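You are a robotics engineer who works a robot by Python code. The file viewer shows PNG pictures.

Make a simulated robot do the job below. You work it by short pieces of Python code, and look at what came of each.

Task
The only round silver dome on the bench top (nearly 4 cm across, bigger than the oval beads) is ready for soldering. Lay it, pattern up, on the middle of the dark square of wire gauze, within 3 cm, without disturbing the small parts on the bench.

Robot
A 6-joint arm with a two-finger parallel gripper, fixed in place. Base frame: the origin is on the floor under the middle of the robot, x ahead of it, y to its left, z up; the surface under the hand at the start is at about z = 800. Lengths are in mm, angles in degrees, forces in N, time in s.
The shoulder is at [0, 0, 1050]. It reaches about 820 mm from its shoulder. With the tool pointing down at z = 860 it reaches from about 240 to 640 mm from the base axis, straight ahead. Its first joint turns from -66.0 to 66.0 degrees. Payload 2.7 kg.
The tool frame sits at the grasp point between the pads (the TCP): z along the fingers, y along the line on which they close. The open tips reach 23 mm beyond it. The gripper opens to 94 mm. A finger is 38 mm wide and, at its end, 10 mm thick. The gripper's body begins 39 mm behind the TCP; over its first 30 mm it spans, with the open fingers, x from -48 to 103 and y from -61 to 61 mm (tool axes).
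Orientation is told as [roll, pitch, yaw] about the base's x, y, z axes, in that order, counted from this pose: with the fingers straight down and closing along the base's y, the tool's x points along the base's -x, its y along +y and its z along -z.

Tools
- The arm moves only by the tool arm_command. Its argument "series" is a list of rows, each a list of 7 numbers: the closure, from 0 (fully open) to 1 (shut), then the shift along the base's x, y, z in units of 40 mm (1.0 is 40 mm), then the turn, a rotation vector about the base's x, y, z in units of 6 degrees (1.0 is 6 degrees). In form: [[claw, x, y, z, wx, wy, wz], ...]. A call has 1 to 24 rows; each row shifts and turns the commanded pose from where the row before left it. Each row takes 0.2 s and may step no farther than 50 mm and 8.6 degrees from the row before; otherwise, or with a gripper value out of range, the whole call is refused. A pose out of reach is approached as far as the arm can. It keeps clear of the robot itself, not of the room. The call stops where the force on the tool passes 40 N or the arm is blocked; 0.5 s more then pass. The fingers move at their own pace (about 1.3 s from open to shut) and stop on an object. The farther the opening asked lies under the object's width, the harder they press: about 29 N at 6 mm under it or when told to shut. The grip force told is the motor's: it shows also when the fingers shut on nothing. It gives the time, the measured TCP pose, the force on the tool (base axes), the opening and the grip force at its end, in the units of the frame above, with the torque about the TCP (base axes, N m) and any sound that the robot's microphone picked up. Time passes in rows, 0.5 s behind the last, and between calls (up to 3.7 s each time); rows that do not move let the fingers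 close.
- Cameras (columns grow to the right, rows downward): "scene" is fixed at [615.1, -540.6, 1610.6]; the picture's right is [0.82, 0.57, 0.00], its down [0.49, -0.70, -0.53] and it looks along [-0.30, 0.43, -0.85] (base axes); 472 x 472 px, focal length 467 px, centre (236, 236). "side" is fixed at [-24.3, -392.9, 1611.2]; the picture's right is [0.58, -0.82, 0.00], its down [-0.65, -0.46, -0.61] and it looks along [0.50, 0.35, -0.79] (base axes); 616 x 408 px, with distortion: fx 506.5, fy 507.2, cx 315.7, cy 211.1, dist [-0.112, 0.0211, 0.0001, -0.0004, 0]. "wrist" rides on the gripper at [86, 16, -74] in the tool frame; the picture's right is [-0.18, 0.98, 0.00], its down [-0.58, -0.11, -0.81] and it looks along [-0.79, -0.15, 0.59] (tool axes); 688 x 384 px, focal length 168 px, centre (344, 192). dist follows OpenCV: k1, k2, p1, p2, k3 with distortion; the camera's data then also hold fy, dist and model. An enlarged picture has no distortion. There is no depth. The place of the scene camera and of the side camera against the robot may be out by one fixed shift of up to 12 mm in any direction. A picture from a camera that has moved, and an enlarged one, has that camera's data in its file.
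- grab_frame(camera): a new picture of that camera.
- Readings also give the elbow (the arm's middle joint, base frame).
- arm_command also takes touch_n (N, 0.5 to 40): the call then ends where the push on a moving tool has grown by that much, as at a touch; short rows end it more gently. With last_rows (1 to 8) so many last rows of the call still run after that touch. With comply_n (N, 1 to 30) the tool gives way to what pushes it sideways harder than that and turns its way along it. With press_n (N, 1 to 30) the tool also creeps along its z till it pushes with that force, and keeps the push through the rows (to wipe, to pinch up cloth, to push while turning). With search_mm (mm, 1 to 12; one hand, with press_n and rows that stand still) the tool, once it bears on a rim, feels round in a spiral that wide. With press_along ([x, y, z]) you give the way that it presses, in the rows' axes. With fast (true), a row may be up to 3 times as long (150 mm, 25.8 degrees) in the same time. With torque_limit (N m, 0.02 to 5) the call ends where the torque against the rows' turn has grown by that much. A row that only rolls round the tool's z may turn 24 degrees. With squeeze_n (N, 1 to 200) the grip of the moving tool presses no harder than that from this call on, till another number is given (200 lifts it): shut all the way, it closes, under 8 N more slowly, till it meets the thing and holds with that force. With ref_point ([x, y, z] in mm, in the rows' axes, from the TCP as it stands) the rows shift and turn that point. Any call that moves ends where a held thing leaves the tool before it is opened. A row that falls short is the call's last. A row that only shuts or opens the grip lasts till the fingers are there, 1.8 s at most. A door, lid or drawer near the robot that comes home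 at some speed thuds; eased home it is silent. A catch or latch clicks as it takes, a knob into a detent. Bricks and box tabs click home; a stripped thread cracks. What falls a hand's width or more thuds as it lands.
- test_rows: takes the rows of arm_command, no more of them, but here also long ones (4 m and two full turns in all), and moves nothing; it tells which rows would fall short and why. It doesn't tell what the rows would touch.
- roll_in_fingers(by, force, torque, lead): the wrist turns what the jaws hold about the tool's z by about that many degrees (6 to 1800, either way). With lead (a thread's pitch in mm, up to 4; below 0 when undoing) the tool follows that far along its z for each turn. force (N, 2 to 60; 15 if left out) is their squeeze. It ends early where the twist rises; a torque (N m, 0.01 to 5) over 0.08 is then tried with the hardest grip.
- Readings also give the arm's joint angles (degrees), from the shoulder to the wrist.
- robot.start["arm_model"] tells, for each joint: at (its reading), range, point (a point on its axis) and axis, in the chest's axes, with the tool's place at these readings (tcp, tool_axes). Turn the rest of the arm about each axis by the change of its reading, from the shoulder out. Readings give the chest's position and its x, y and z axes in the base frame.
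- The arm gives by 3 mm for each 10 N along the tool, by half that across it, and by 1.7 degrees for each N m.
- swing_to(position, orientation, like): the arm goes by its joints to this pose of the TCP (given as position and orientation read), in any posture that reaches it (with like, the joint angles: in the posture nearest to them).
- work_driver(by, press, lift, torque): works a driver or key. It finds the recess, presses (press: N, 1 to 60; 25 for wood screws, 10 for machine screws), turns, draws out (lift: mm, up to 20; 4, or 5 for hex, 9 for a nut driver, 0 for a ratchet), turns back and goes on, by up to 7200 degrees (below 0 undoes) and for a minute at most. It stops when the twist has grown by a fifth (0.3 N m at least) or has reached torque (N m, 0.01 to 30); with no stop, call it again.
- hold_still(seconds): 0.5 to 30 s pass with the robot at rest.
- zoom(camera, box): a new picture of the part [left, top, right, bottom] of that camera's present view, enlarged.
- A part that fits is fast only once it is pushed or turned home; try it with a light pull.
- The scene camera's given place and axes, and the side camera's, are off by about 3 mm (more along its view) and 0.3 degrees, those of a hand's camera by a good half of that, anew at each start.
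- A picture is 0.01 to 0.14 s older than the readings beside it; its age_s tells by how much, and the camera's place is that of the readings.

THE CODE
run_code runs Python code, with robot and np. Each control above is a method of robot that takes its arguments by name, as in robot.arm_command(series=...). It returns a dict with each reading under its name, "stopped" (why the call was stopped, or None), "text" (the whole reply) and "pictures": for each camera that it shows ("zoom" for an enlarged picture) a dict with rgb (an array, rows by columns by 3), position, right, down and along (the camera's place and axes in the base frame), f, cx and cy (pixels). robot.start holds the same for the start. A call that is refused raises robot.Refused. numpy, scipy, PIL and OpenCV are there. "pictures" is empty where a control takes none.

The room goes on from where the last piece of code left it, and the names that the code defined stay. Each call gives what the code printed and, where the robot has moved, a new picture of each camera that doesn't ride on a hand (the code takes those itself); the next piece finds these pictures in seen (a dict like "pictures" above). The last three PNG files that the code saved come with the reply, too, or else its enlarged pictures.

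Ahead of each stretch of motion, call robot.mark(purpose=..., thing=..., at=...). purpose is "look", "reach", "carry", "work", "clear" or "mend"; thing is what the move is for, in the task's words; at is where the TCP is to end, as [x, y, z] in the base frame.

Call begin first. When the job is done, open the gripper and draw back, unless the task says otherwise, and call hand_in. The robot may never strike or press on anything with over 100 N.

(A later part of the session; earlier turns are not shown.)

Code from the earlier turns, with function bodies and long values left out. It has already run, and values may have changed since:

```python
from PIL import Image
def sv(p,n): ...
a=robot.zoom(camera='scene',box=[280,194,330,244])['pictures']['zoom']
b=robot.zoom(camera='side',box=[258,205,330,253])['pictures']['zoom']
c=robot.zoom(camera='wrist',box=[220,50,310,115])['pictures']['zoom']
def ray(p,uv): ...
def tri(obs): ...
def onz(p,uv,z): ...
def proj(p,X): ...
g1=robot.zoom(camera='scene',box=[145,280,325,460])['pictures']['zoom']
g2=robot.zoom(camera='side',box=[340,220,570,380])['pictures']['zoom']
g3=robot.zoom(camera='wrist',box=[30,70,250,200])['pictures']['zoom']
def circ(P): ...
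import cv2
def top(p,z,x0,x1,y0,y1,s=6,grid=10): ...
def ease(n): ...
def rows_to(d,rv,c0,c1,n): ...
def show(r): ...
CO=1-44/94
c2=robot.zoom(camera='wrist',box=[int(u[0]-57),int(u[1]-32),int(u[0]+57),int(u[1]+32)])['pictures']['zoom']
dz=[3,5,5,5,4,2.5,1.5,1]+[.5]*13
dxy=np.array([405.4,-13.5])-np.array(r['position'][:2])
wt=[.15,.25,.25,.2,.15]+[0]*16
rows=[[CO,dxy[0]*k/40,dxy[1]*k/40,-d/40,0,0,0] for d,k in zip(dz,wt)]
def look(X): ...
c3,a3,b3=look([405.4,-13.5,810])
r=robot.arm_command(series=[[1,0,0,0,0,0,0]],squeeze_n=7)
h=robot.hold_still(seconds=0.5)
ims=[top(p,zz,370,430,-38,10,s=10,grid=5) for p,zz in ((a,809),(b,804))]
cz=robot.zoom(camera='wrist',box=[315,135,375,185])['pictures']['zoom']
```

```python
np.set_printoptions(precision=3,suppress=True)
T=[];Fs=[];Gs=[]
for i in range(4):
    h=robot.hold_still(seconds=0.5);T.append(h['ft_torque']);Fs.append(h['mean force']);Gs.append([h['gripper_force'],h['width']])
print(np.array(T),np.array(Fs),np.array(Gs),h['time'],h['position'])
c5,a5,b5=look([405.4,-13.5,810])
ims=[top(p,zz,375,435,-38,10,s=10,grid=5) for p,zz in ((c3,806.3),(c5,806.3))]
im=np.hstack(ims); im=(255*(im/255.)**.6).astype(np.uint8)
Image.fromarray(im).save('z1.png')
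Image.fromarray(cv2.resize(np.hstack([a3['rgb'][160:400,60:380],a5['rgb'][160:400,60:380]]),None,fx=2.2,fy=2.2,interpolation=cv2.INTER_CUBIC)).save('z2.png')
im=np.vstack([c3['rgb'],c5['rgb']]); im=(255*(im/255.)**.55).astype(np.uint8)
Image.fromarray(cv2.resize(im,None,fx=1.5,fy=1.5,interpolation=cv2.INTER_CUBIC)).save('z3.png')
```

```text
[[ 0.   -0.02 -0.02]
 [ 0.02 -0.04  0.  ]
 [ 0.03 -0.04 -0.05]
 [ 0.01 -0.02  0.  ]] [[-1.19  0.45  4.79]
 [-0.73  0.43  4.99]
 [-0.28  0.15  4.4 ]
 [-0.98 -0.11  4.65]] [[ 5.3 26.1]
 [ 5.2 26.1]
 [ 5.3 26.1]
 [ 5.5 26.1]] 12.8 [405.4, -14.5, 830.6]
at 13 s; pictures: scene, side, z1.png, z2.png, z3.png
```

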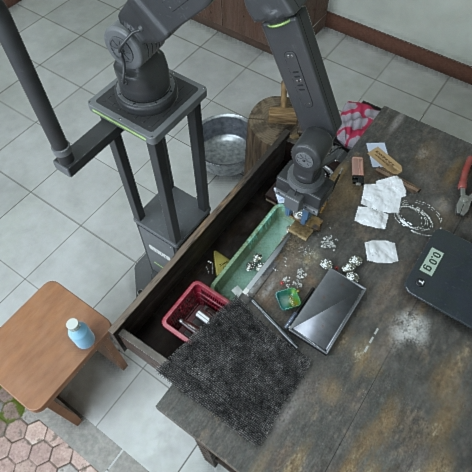

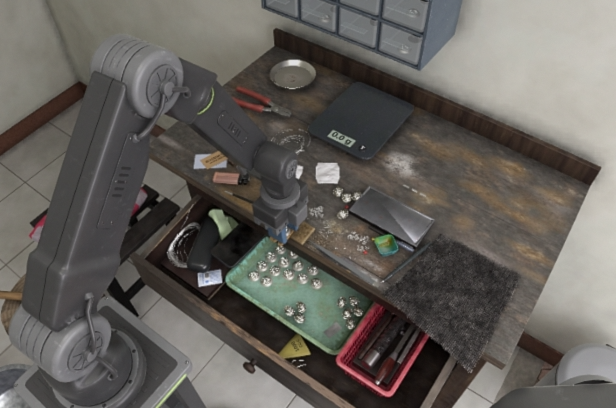

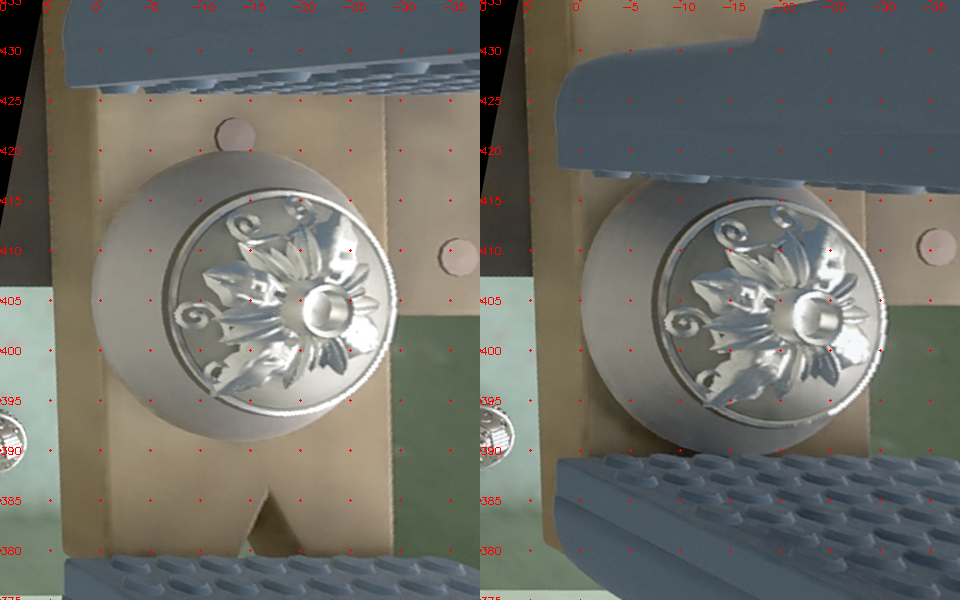

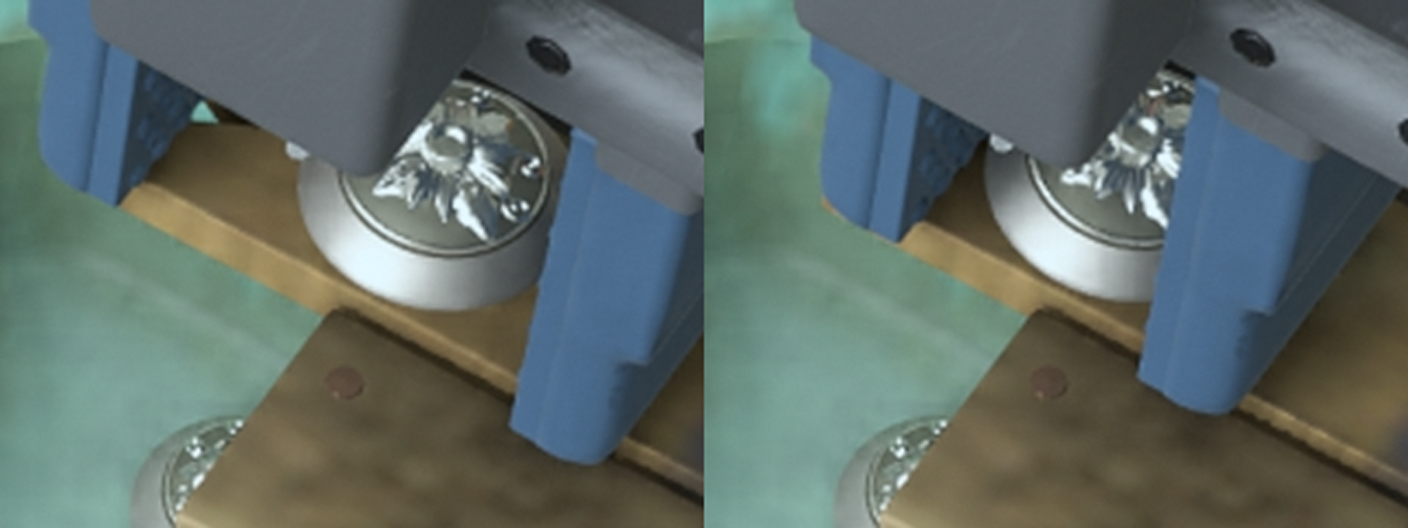

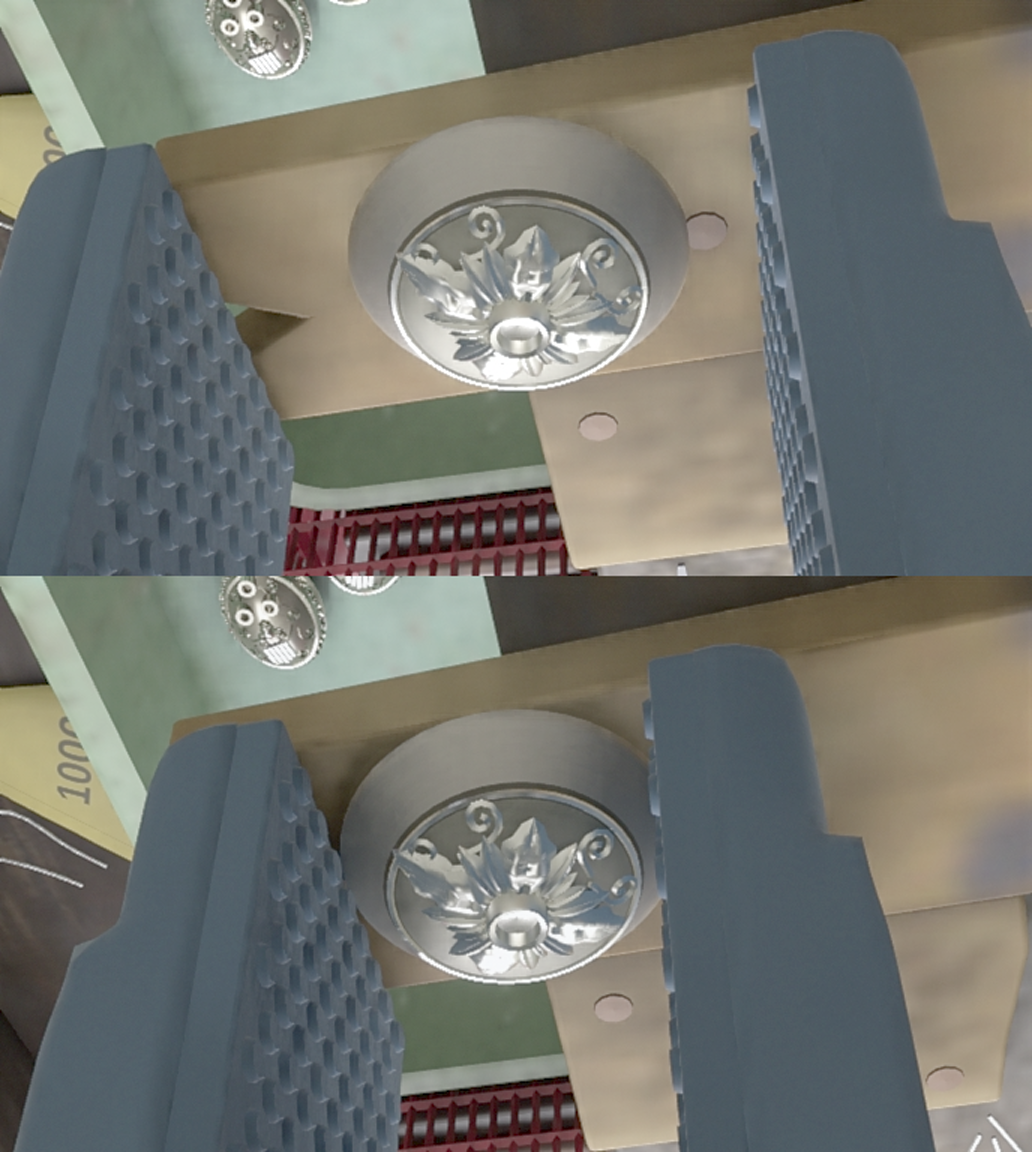

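```python
def gray(p): return cv2.cvtColor(p['rgb'],cv2.COLOR_RGB2GRAY).astype(np.float32)
def match(p,q,u,hw=14,sr=22):
    A=np.log(gray(p)+10);B=np.log(gray(q)+10)
    A=A-cv2.GaussianBlur(A,(0,0),5);B=B-cv2.GaussianBlur(B,(0,0),5)
    x,y=u;t=A[y-hw:y+hw+1,x-hw:x+hw+1];s=B[y-hw-sr:y+hw+sr+1,x-hw-sr:x+hw+sr+1]
    m=cv2.matchTemplate(s,t,cv2.TM_CCOEFF_NORMED);_,mx,_,(i,j)=cv2.minMaxLoc(m)
    f=lambda l,c_,r_:0.5*(l-r_)/(l-2*c_+r_)
    try: return np.array([i-sr+f(*m[j,i-1:i+2]),j-sr+f(*m[j-1:j+2,i])]),round(mx,2)
    except Exception: return None
for n,u in dict(boss=(346,222),curl1=(323,150),curl2=(398,170),curl3=(416,200),leafL=(275,177),ringT=(345,131),ringB=(345,258),nail1=(398,284),corner=(358,262),fingL=(95,104),fingR=(510,40)).items(): print('wrist',n,match(c3,c5,u))
for n,u in dict(boss=(258,228),leaf=(238,247),leaf2=(276,260),ring=(228,260),rimL=(199,252),rimB=(245,298),nail1=(216,334)).items(): print('scene',n,match(a3,a5,u,hw=10))
for p in (c3,c5): print(p['position'],p['cx'],p['cy'],p['f'],p['along'])
Image.fromarray(cv2.resize(np.hstack([b3['rgb'][150:370,220:460],b5['rgb'][150:370,220:460]]),None,fx=3,fy=3,interpolation=cv2.INTER_CUBIC)).save('z1.png')
```

```text
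wrist boss (array([-0.851, 10.886], dtype=float32), 0.87)
wrist curl1 (array([-1.425, 11.75 ], dtype=float32), 0.86)
wrist curl2 (array([-2.532,  9.805], dtype=float32), 0.81)
wrist curl3 (array([-3.979,  8.9  ], dtype=float32), 0.63)
wrist leafL (array([-2.035, 12.806], dtype=float32), 0.9)
wrist ringT (array([-0.966, 11.115], dtype=float32), 0.91)
wrist ringB (array([-2.334, 11.356], dtype=float32), 0.79)
wrist nail1 (array([10.155,  3.706], dtype=float32), 0.9)
wrist corner (array([-11.074,  11.969], dtype=float32), 0.79)
wrist fingL (array([19.997,  0.27 ], dtype=float32), 0.32)
wrist fingR None
scene boss (array([-3.475, -1.544], dtype=float32), 0.59)
scene leaf (array([-7.035, -5.283], dtype=float32), 0.64)
scene leaf2 (array([-7.984, -3.273], dtype=float32), 0.86)
scene ring (array([-6.03 , -3.979], dtype=float32), 0.97)
scene rimL (array([-7.924, -6.269], dtype=float32), 0.92)
scene rimB (array([-7.366, -3.908], dtype=float32), 0.97)
scene nail1 (array([ 0.078, -0.002], dtype=float32), 0.94)
[420.6  72.4 904.7] 338.0 390.0 1005.8 [-0.148 -0.793 -0.591]
[421.6  71.9 906.1] 350.0 402.0 1005.8 [-0.147 -0.792 -0.592]
at 13 s; pictures: z1.png
```

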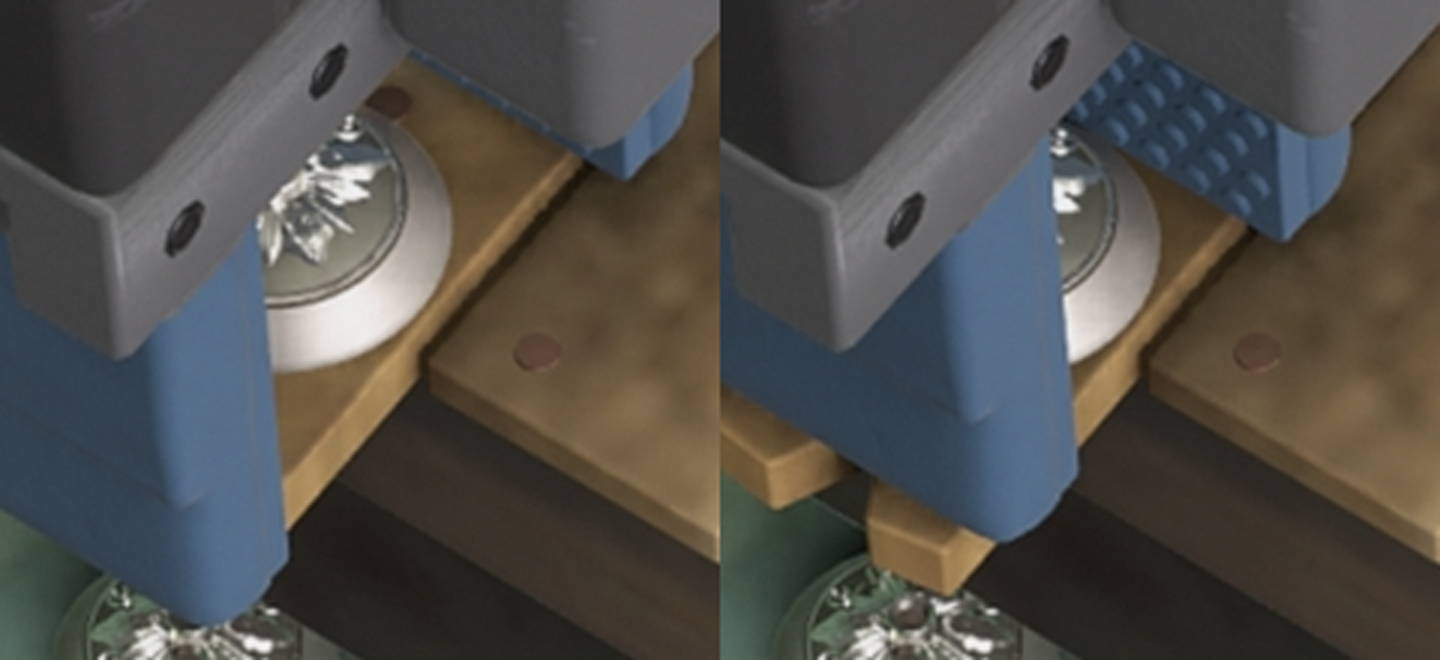

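```python
robot.mark(purpose='mend',thing='round silver dome',at=[405.3,-14.4,829])
C1=1-33/94
r=robot.arm_command(series=[[C1,0,0,0,0,0,0],[C1,0,0,-.8/40,0,0,0],[C1,0,0,-.7/40,0,0,0],[C1,0,0,0,0,0,0],[C1,0,0,0,0,0,0]]);print(r['text'])
c6,a6,b6=look([405.4,-13.5,810])
```

```text
time: 15.2
position: [405.2, -14.8, 828.7]
orientation: [0.0, 0.0, -89.9]
force: [-0.6, -0.1, 2.9]
mean force: [-0.44, -0.42, 2.99]
ft_torque: [-0.03, 0.06, -0.01]
width: 32.8
gripper_force: 0.2
joint angles: [-4.8, 40.8, 0.0, 111.9, 0.0, 27.2, 94.8]
elbow: [230.4, 18.4, 1271.2]
joints allow a turn about the tool's z of: [70.0, -260.0]
chest position: [-0.5, 0.6, 1050.5]
chest axes: [[1.0, 0.0, 0.0], [0.0, 1.0, 0.0], [0.0, 0.0, 1.0]]
at 15 s; pictures: scene, side, z1.png, z2.png, z3.png
```

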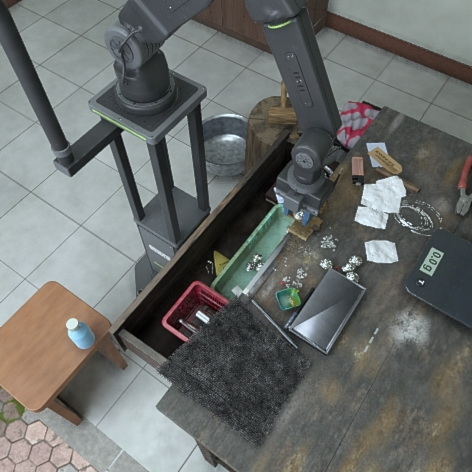

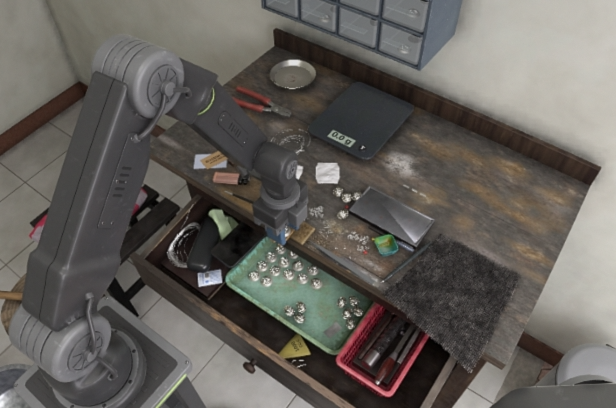

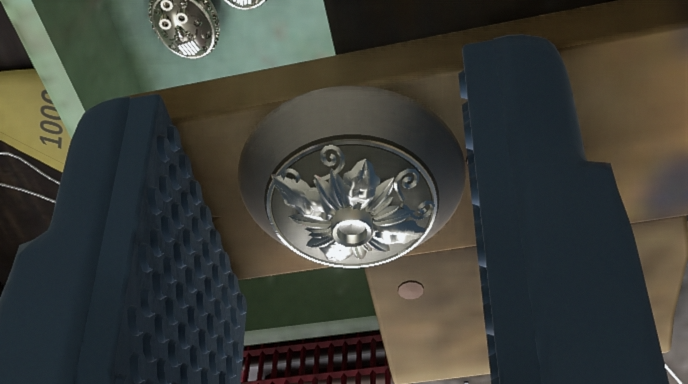

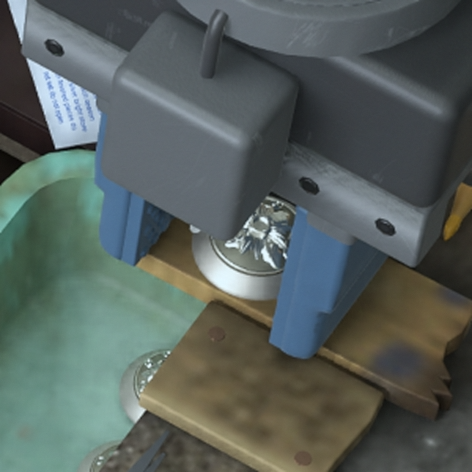

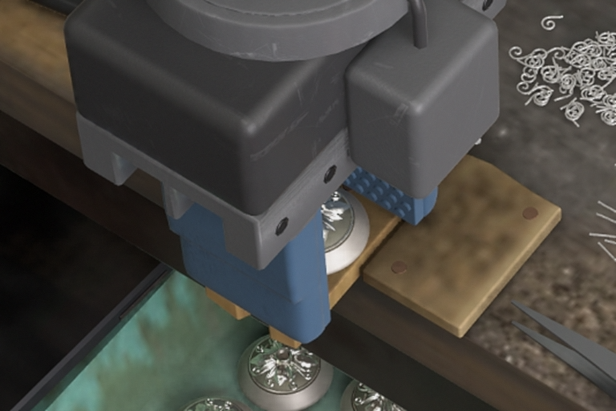

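```python
def avg(n=3):
    T=[];Fs=[]
    for i in range(n):
        h=robot.hold_still(seconds=0.5);T.append(h['ft_torque']);Fs.append(h['mean force'])
    print(np.array(T),np.array(Fs),h['time'],h['position'],h['orientation'],h['width'],h['gripper_force'],sep='\n')
avg(3)
```

```text
[[ 0.05  0.01 -0.01]
 [-0.02  0.07  0.02]
 [-0.02  0.06  0.  ]]
[[-1.15  0.34  3.37]
 [-0.52 -0.14  3.21]
 [-0.95 -0.11  3.03]]
16.8
[405.2, -14.8, 828.7]
[0.0, 0.0, -89.9]
32.8
0.4
at 17 s; pictures: scene, side
```

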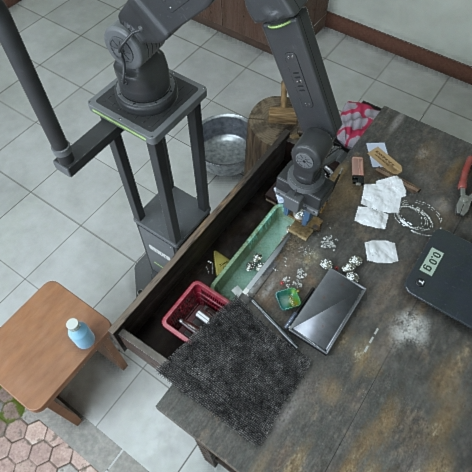

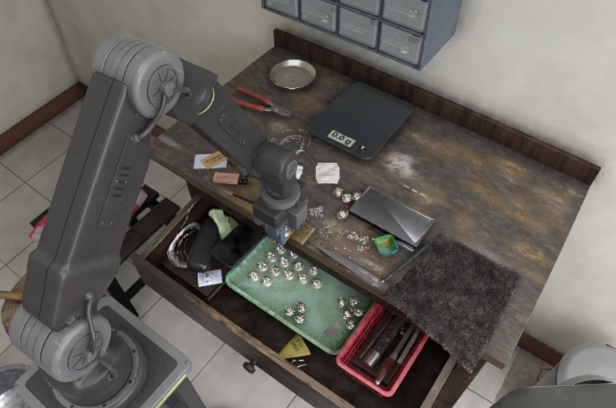

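```python
r=robot.arm_command(series=[[C1,0,0,-.4/40,0,.2/6,0],[1,0,0,0,0,0,0]],squeeze_n=7);print(r['text'])
c7,a7,b7=look([405.4,-13.5,810])
```

```text
time: 17.8
position: [405.5, -14.7, 829.0]
orientation: [0.0, 0.0, -89.9]
force: [0.0, 0.2, 2.9]
ft_torque: [0.03, 0.01, -0.03]
width: 26.9
gripper_force: 5.5
joint angles: [-4.8, 40.8, 0.0, 111.9, 0.0, 27.3, 94.8]
elbow: [230.4, 18.4, 1271.2]
joints allow a turn about the tool's z of: [70.0, -260.0]
chest position: [-0.5, 0.6, 1050.5]
chest axes: [[1.0, 0.0, 0.0], [0.0, 1.0, 0.0], [0.0, 0.0, 1.0]]
at 18 s; pictures: scene, side, z1.png, z2.png, z3.png
```

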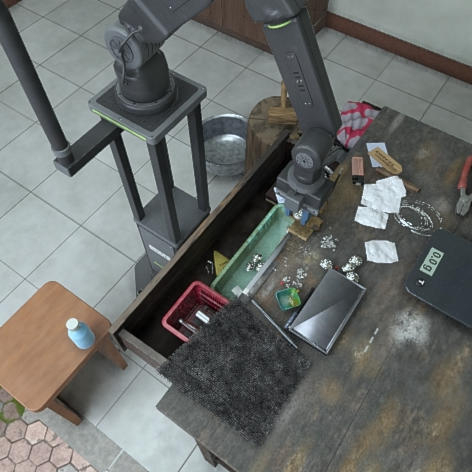

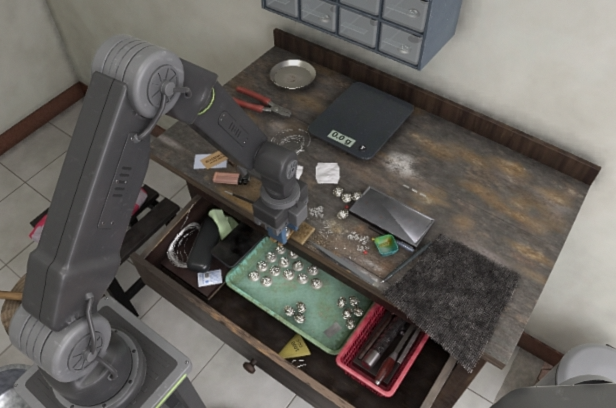

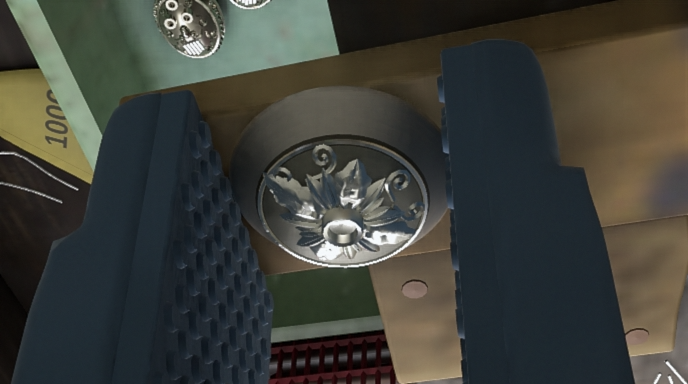

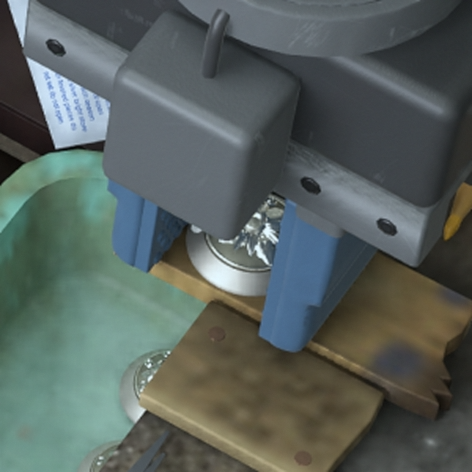

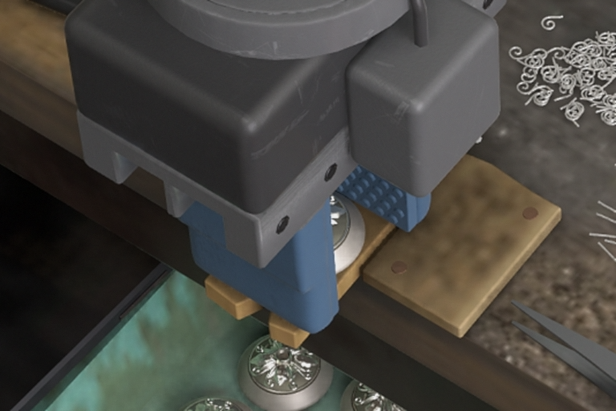

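```python
robot.mark(purpose='carry',thing='round silver dome',at=[481,-343,823])
r=robot.arm_command(series=[[1,0,0,d/40,0,0,0] for d in (.7,1.3,2,2.5)]);print(r['text'])
c8,a8,b8=look([405.4,-13.5,815])
```

```text
time: 19.6
position: [404.8, -15.3, 835.2]
orientation: [0.0, 0.0, -89.8]
force: [-0.6, 1.1, 3.8]
ft_torque: [0.01, 0.04, -0.01]
width: 11.9
gripper_force: 2.0
joint angles: [-4.8, 39.8, 0.0, 112.1, 0.0, 28.1, 94.7]
elbow: [225.9, 22.4, 1275.8]
joints allow a turn about the tool's z of: [70.0, -260.0]
chest position: [-0.5, 0.6, 1050.5]
chest axes: [[1.0, 0.0, 0.0], [0.0, 1.0, 0.0], [0.0, 0.0, 1.0]]
stopped in row 4: the held thing left the tool; the commanded pose is now the measured one
at 20 s; pictures: scene, side, z1.png, z2.png, z3.png
```

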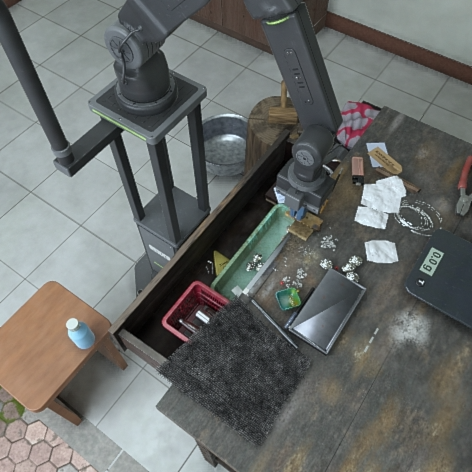

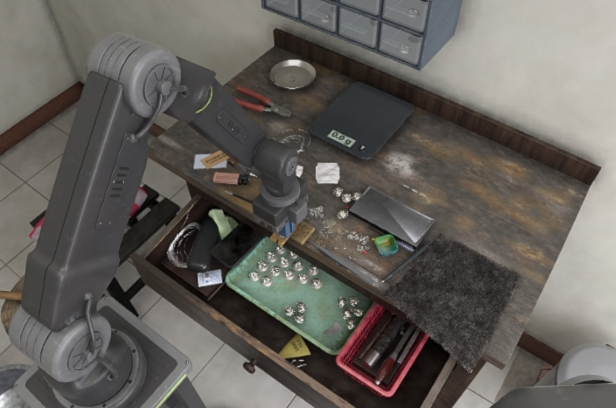

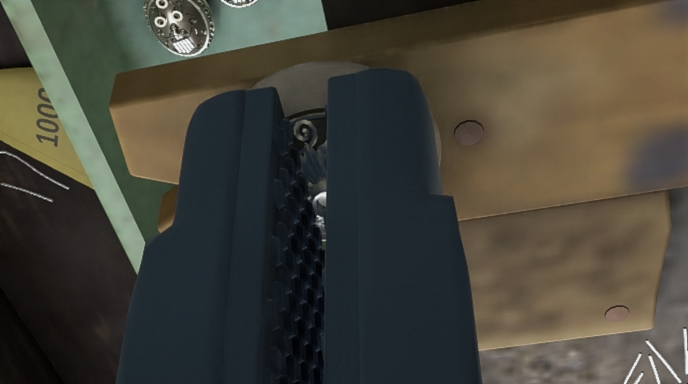

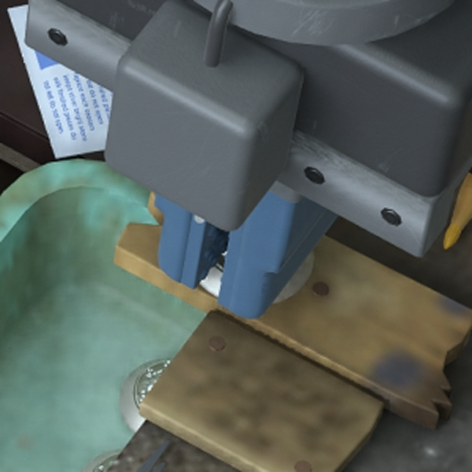

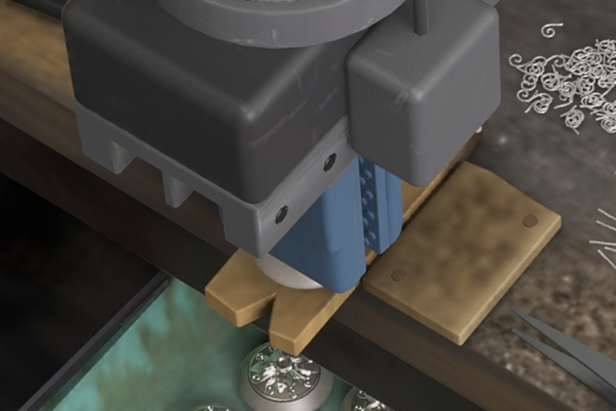

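```python
np.set_printoptions(precision=2,suppress=True)
c9,a9,b9=look([403,-13.5,810])
print(c9['position'])
def gam(im,g=.55): return (255*(im/255.)**g).astype(np.uint8)
Image.fromarray(gam(np.hstack([top(p,806.3,365,435,-45,15,s=10,grid=5) for p in (c6,c9)]))).save('z1.png')
Image.fromarray(gam(np.hstack([top(a6,809,365,435,-45,15,s=10,grid=5),top(b6,804,365,435,-45,15,s=10,grid=5)]),.8)).save('z2.png')
Image.fromarray(gam(cv2.resize(c6['rgb'],None,fx=2,fy=2,interpolation=cv2.INTER_CUBIC),.45)).save('z3.png')
```

```text
[421.2  71.8 911.7]
at 20 s; pictures: z1.png, z2.png, z3.png
```

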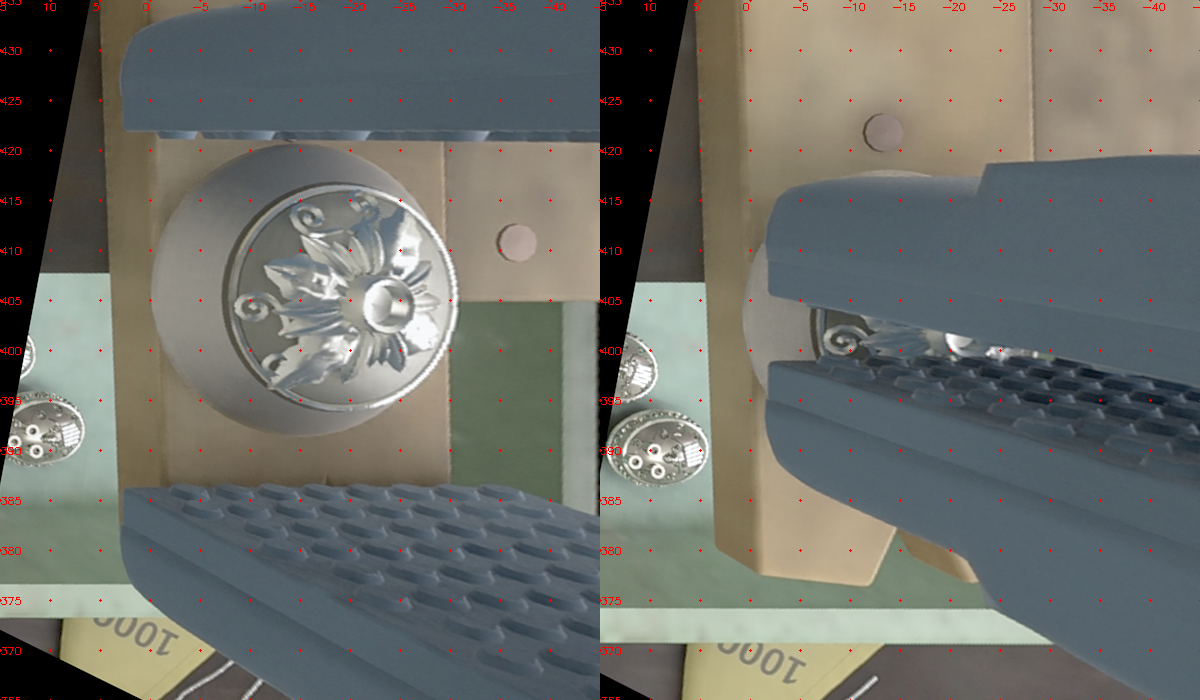

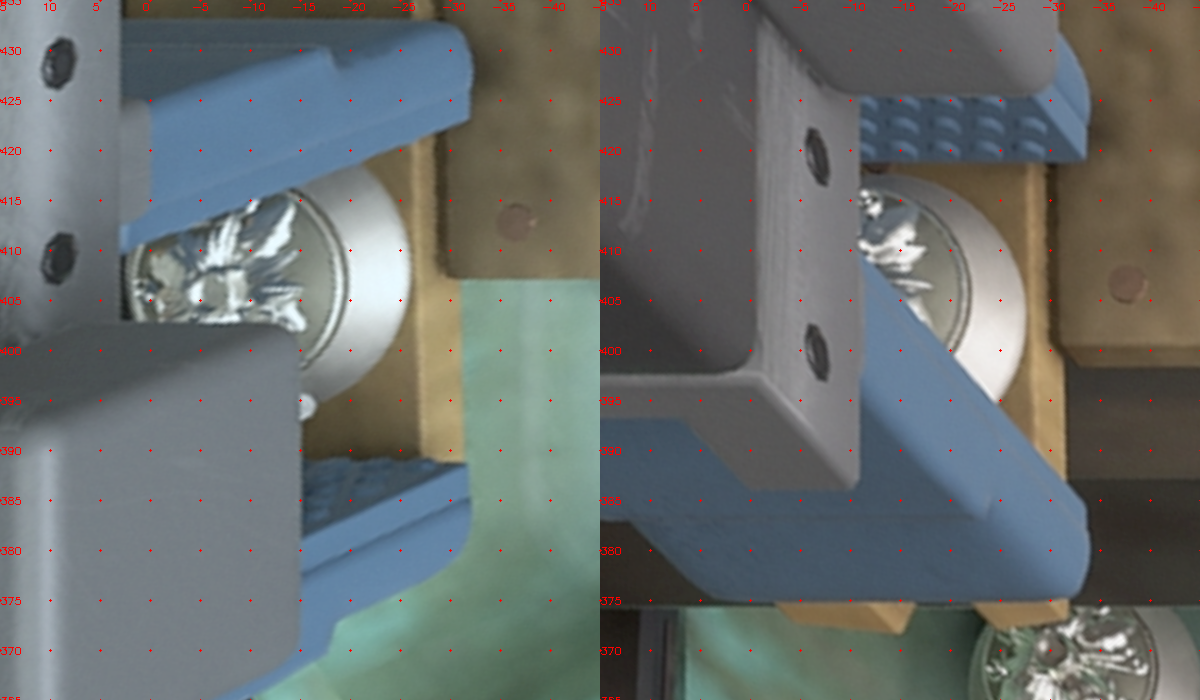

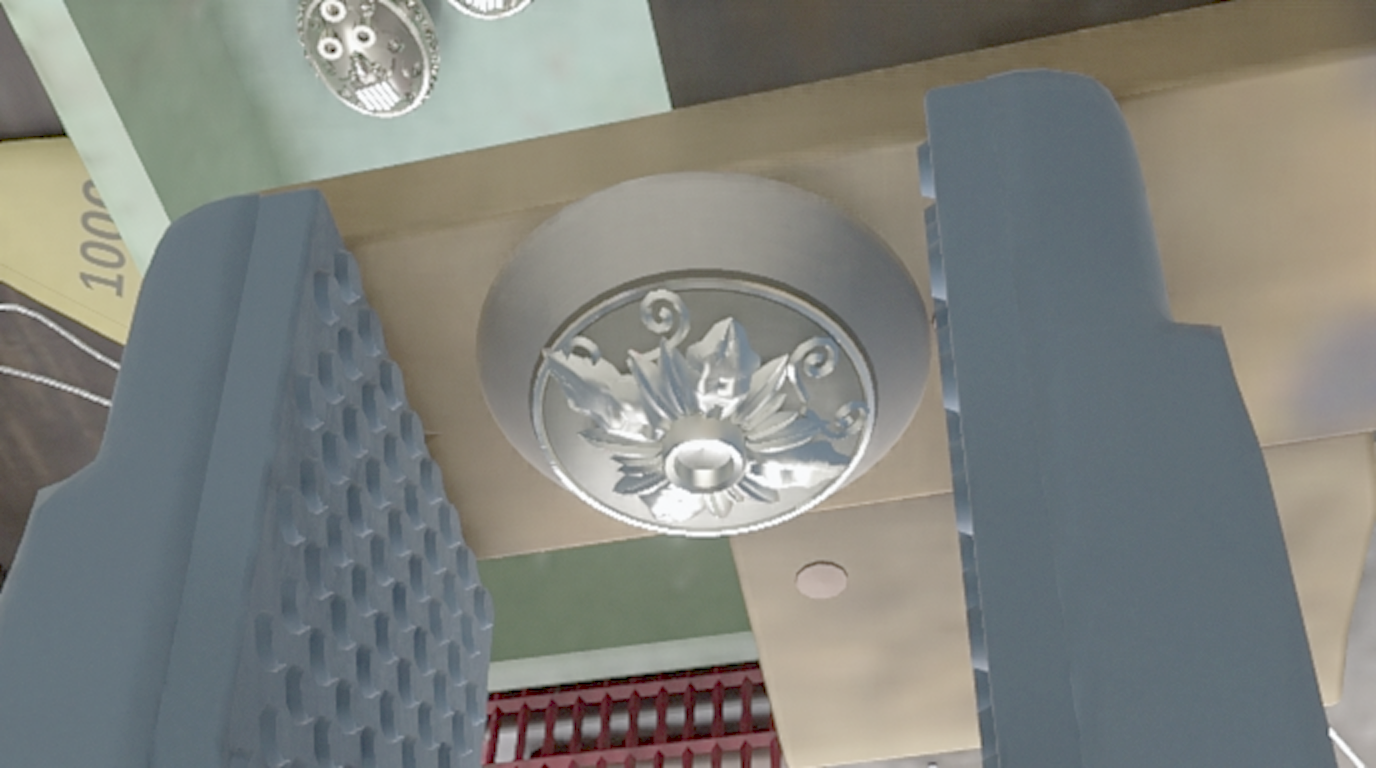

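```python
h=robot.hold_still(seconds=0.5);print(h['text'])
c9,a9,b9=look([403,-13.5,810])
Image.fromarray(gam(cv2.resize(c9['rgb'],None,fx=2,fy=2,interpolation=cv2.INTER_CUBIC),.45)).save('z1.png')
```

```text
time: 20.5
position: [404.5, -15.6, 837.1]
orientation: [0.0, 0.0, -89.8]
force: [-1.2, 0.1, 6.4]
mean force: [-0.84, 0.33, 6.29]
ft_torque: [0.01, 0.02, 0.0]
width: 4.0
gripper_force: 10.3
joint angles: [-4.8, 39.7, 0.0, 112.1, 0.1, 28.2, 94.6]
elbow: [222.8, 20.0, 1276.2]
chest position: [-0.6, 0.6, 1050.5]
chest axes: [[1.0, 0.0, 0.0001], [0.0, 1.0, 0.0], [-0.0001, 0.0, 1.0]]
at 21 s; pictures: scene, side, z2.png, z3.png, z1.png
```

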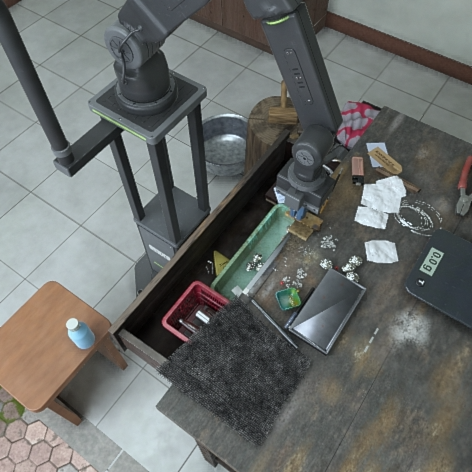

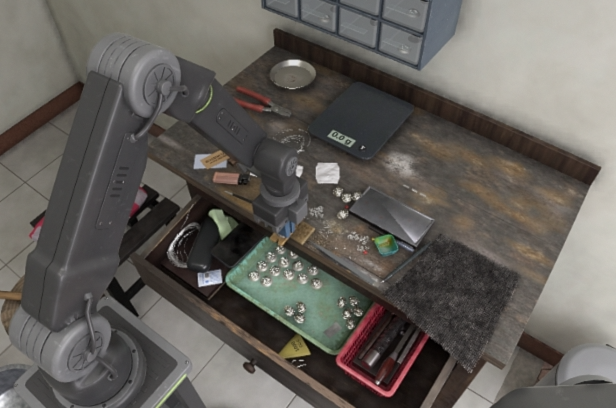

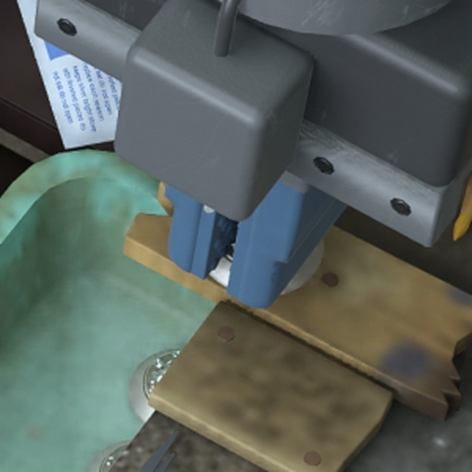

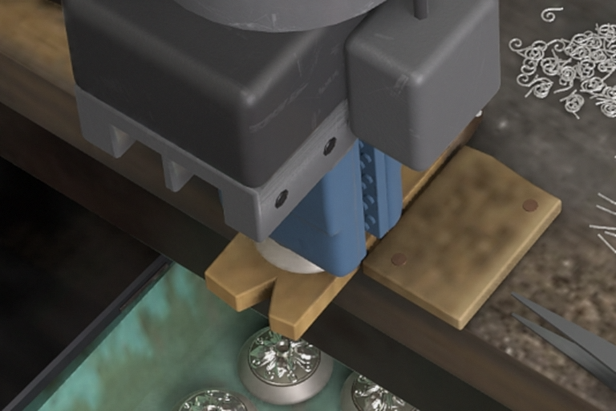

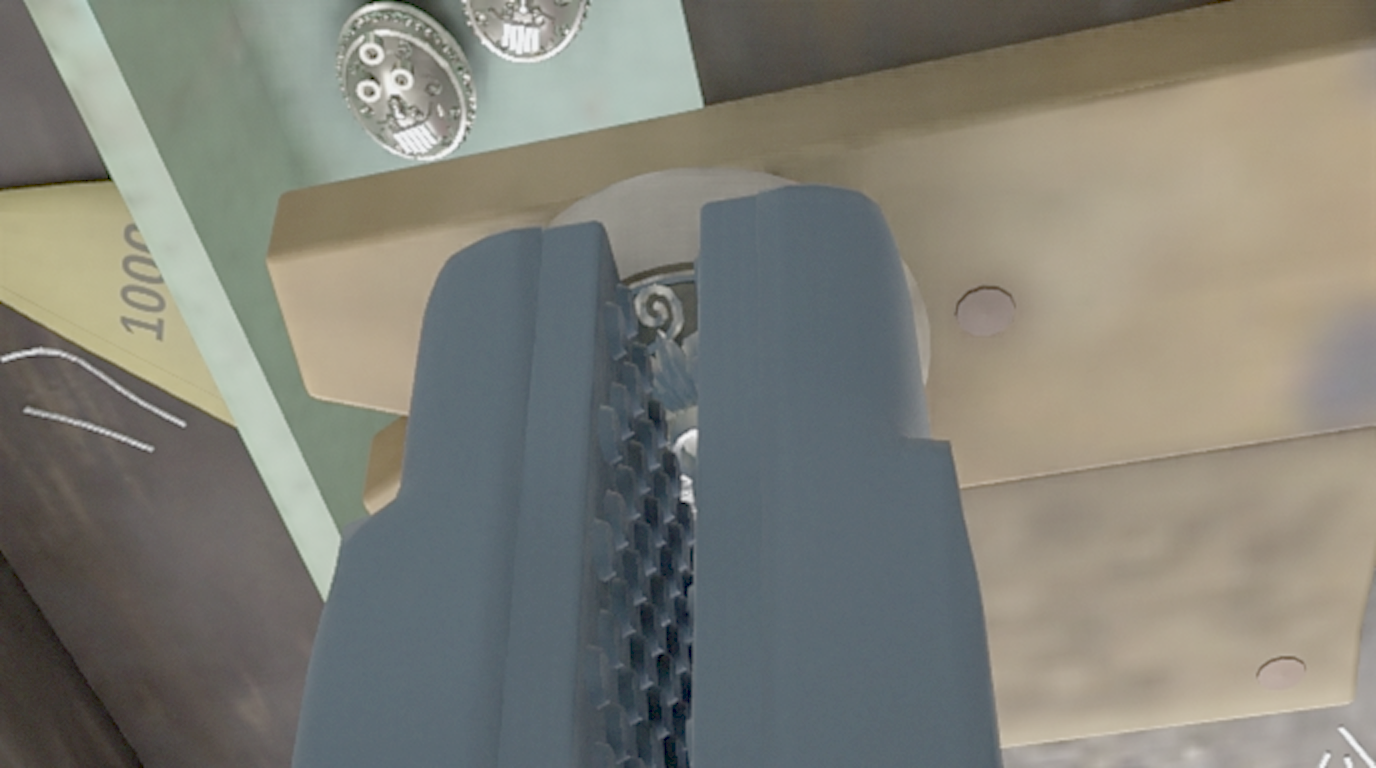

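```python
robot.mark(purpose='mend',thing='round silver dome',at=[404.7,-15.4,840])
r=robot.arm_command(series=[[1,0,0,d/40,0,0,0] for d in (1,1.4,1.4,1)]);print(r['text'])
c10,a10,b10=look([403,-13.5,810])
```

```text
time: 21.5
position: [403.8, -15.5, 839.0]
orientation: [0.0, 0.0, -89.8]
force: [-0.2, 0.0, -0.2]
ft_torque: [0.01, 0.01, 0.01]
width: 4.0
gripper_force: 10.3
joint angles: [-4.8, 39.3, 0.0, 112.2, 0.1, 28.5, 94.7]
elbow: [222.7, 17.4, 1279.4]
joints allow a turn about the tool's z of: [70.0, -260.0]
chest position: [-0.5, 0.6, 1050.5]
chest axes: [[1.0, 0.0, 0.0], [0.0, 1.0, 0.0], [0.0, 0.0, 1.0]]
at 22 s; pictures: scene, side, z1.png, z2.png, z3.png
```

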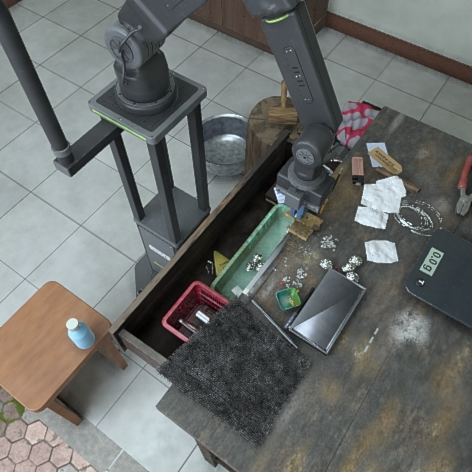

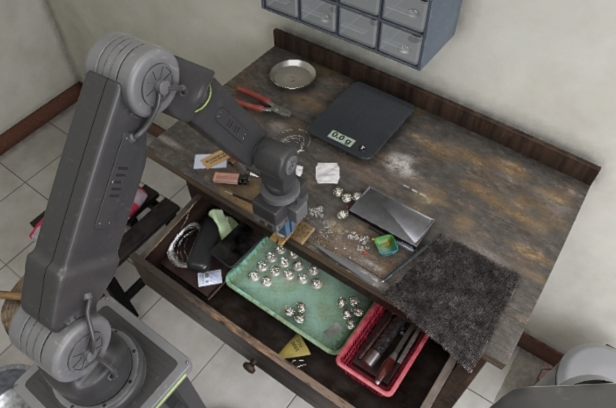

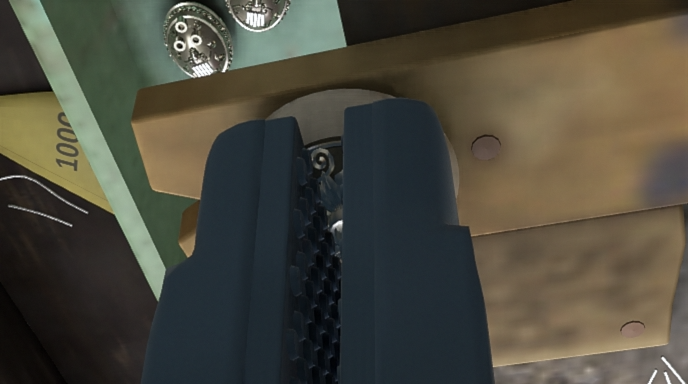

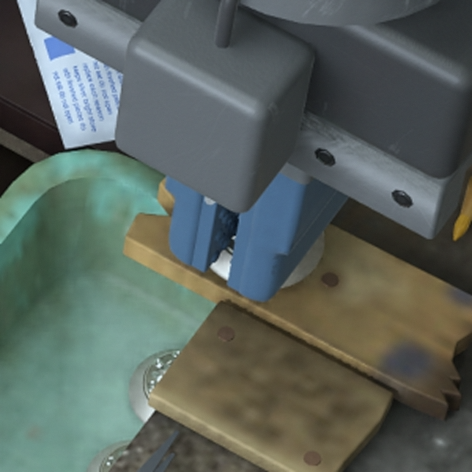

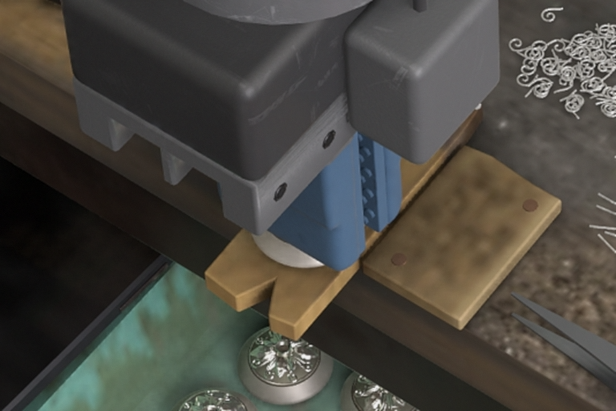

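```python
BOX=[320,130,370,180]
k0=robot.zoom(camera='wrist',box=BOX)['pictures']['zoom']
h=robot.hold_still(seconds=2);print(h['text'])
k1=robot.zoom(camera='wrist',box=BOX)['pictures']['zoom']
print(k0['f'],k0['rgb'].shape)
Image.fromarray(gam(np.vstack([k0['rgb'],k1['rgb']]))).save('z1.png')
for n,u in dict(curl=(328,155),rim=(325,90),fing=(352,105),rimR=(460,170),nail=(492,155)).items(): print('9->10',n,match(c9,c10,u,hw=10))
sb=robot.zoom(camera='side',box=[268,216,304,240])['pictures']['zoom'];sv(sb,'z2.png')
sa=robot.zoom(camera='scene',box=[287,202,313,228])['pictures']['zoom'];sv(sa,'z3.png')
```

```text
time: 23.5
position: [403.8, -15.5, 839.0]
orientation: [0.0, 0.0, -89.8]
force: [0.1, -0.2, -0.9]
mean force: [-0.06, -0.24, -0.03]
ft_torque: [0.01, 0.01, 0.01]
width: 4.0
gripper_force: 10.0
joint angles: [-4.8, 39.3, 0.0, 112.2, 0.1, 28.5, 94.7]
elbow: [222.7, 17.4, 1279.4]
chest position: [-0.5, 0.6, 1050.5]
chest axes: [[1.0, 0.0, 0.0], [0.0, 1.0, 0.0], [0.0, 0.0, 1.0]]
1287.5 (384, 688, 3)
9->10 curl (array([-7.07,  5.81], dtype=float32), 0.89)
9->10 rim (array([-8.58,  6.14], dtype=float32), 0.92)
9->10 fing (array([-6.02,  6.02], dtype=float32), 0.98)
9->10 rimR (array([-5.94,  5.94], dtype=float32), 0.97)
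9->10 nail (array([-6.73, -7.9 ], dtype=float32), 0.96)
at 24 s; pictures: scene, side, z1.png, z2.png, z3.png
```

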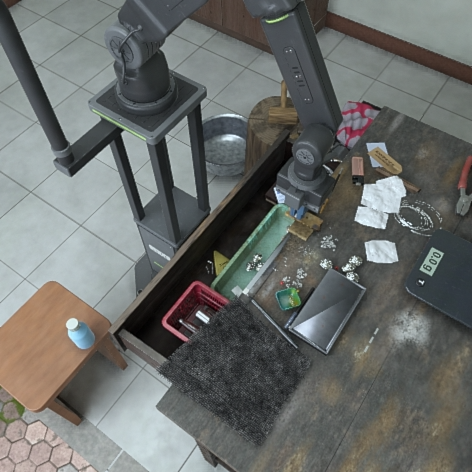

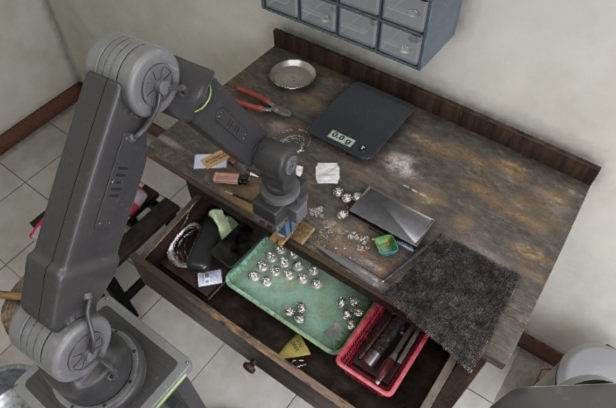

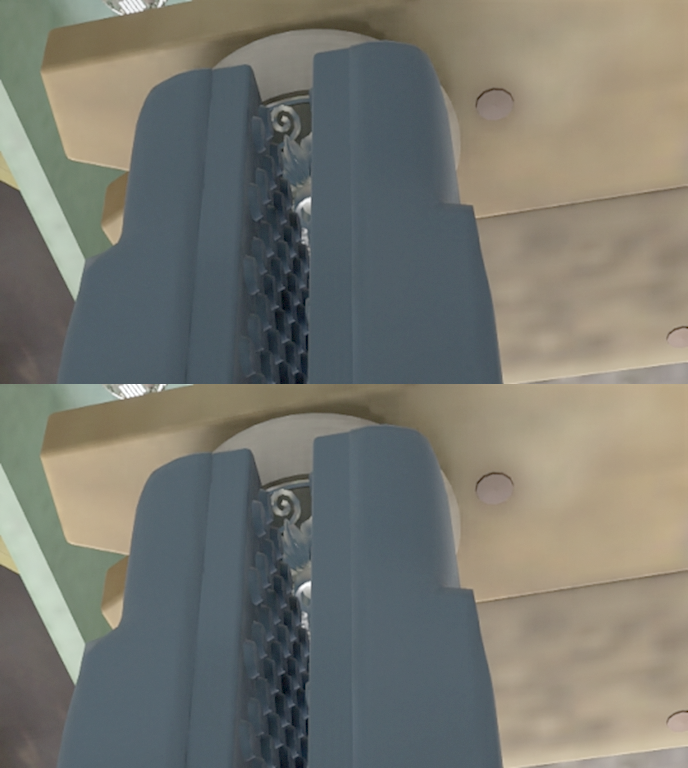

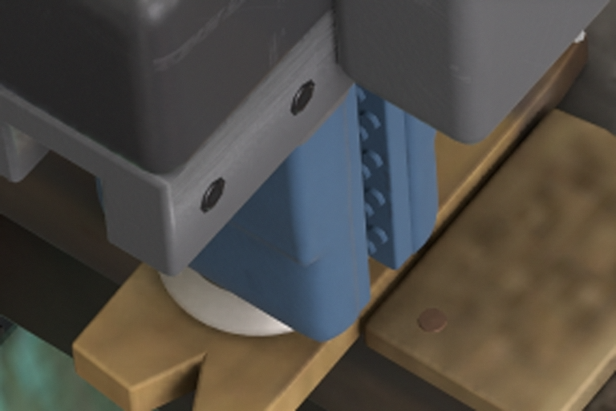

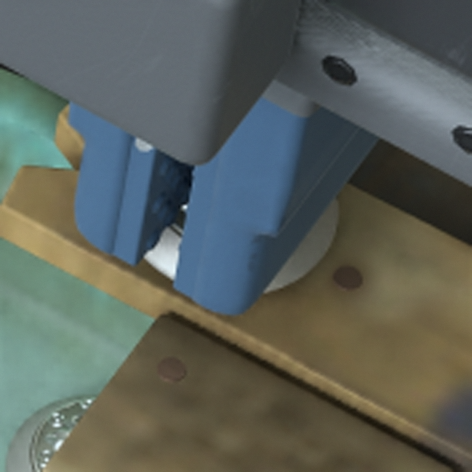

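```python
print('cup',tri([(g1,(376,48)),(g2,(126,60)),(g3,(537,205))]))
P0=np.array([404.3,-15.4,839.6]);P1=np.array([480,-344,850.])
n=21;t=np.arange(n+1)/n
sm=lambda x:(lambda q:q*q*(3-2*q))(np.clip(x,0,1))
s=sm((t-.08)/.88)
path=np.c_[P0[0]+(P1[0]-P0[0])*s,P0[1]+(P1[1]-P0[1])*s,P0[2]+(876-P0[2])*sm(t/.36)-(876-P1[2])*sm((t-.68)/.32)]
print(path)
rows=[[1.0]+list(map(float,d/40))+[0,0,0] for d in np.diff(path,axis=0)]
print(robot.test_rows(series=rows)['text'])
robot.mark(purpose='carry',thing='round silver dome',at=[480,-344,833])
r=robot.arm_command(series=rows);print(r['text'])
c11,a11,b11=look([480,-344,818])
w11=robot.grab_frame(camera='wrist')['pictures']['wrist'];sv(w11,'z1.png')
```

```text
cup (array([ 486.5 , -194.33,  815.97]), [3.8, 2.2, 2.0])
[[ 404.3   -15.4   839.6 ]
 [ 404.3   -15.4   841.34]
 [ 404.37  -15.69  845.89]
 [ 405.4   -20.19  852.25]
 [ 407.58  -29.64  859.39]
 [ 410.75  -43.41  866.31]
 [ 414.78  -60.88  871.99]
 [ 419.51  -81.42  875.43]
 [ 424.81 -104.41  876.  ]
 [ 430.52 -129.23  876.  ]
 [ 436.52 -155.24  876.  ]
 [ 442.64 -181.83  876.  ]
 [ 448.76 -208.37  876.  ]
 [ 454.71 -234.24  876.  ]
 [ 460.37 -258.81  876.  ]
 [ 465.59 -281.45  875.17]
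 [ 470.22 -301.54  871.76]
 [ 474.12 -318.46  866.67]
 [ 477.14 -331.58  860.92]
 [ 479.14 -340.28  855.54]
 [ 479.98 -343.93  851.56]
 [ 480.   -344.    850.  ]]
every row is in reach
time: 25.5
position: [425.3, -104.1, 876.5]
orientation: [0.0, 0.2, -89.9]
force: [0.1, 0.5, -0.4]
ft_torque: [0.01, 0.0, 0.0]
width: 0.0
gripper_force: 23.2
joint angles: [7.4, 37.8, 0.0, 104.8, 0.4, 37.5, 82.2]
elbow: [217.9, -28.2, 1285.8]
joints allow a turn about the tool's z of: [90.0, -250.0]
chest position: [-0.5, 0.6, 1050.5]
chest axes: [[1.0, 0.0, 0.0], [0.0, 1.0, 0.0], [0.0, 0.0, 1.0]]
stopped in row 9: the held thing left the tool; the commanded pose is now the measured one
at 25 s; pictures: scene, side, z2.png, z3.png, z1.png
```

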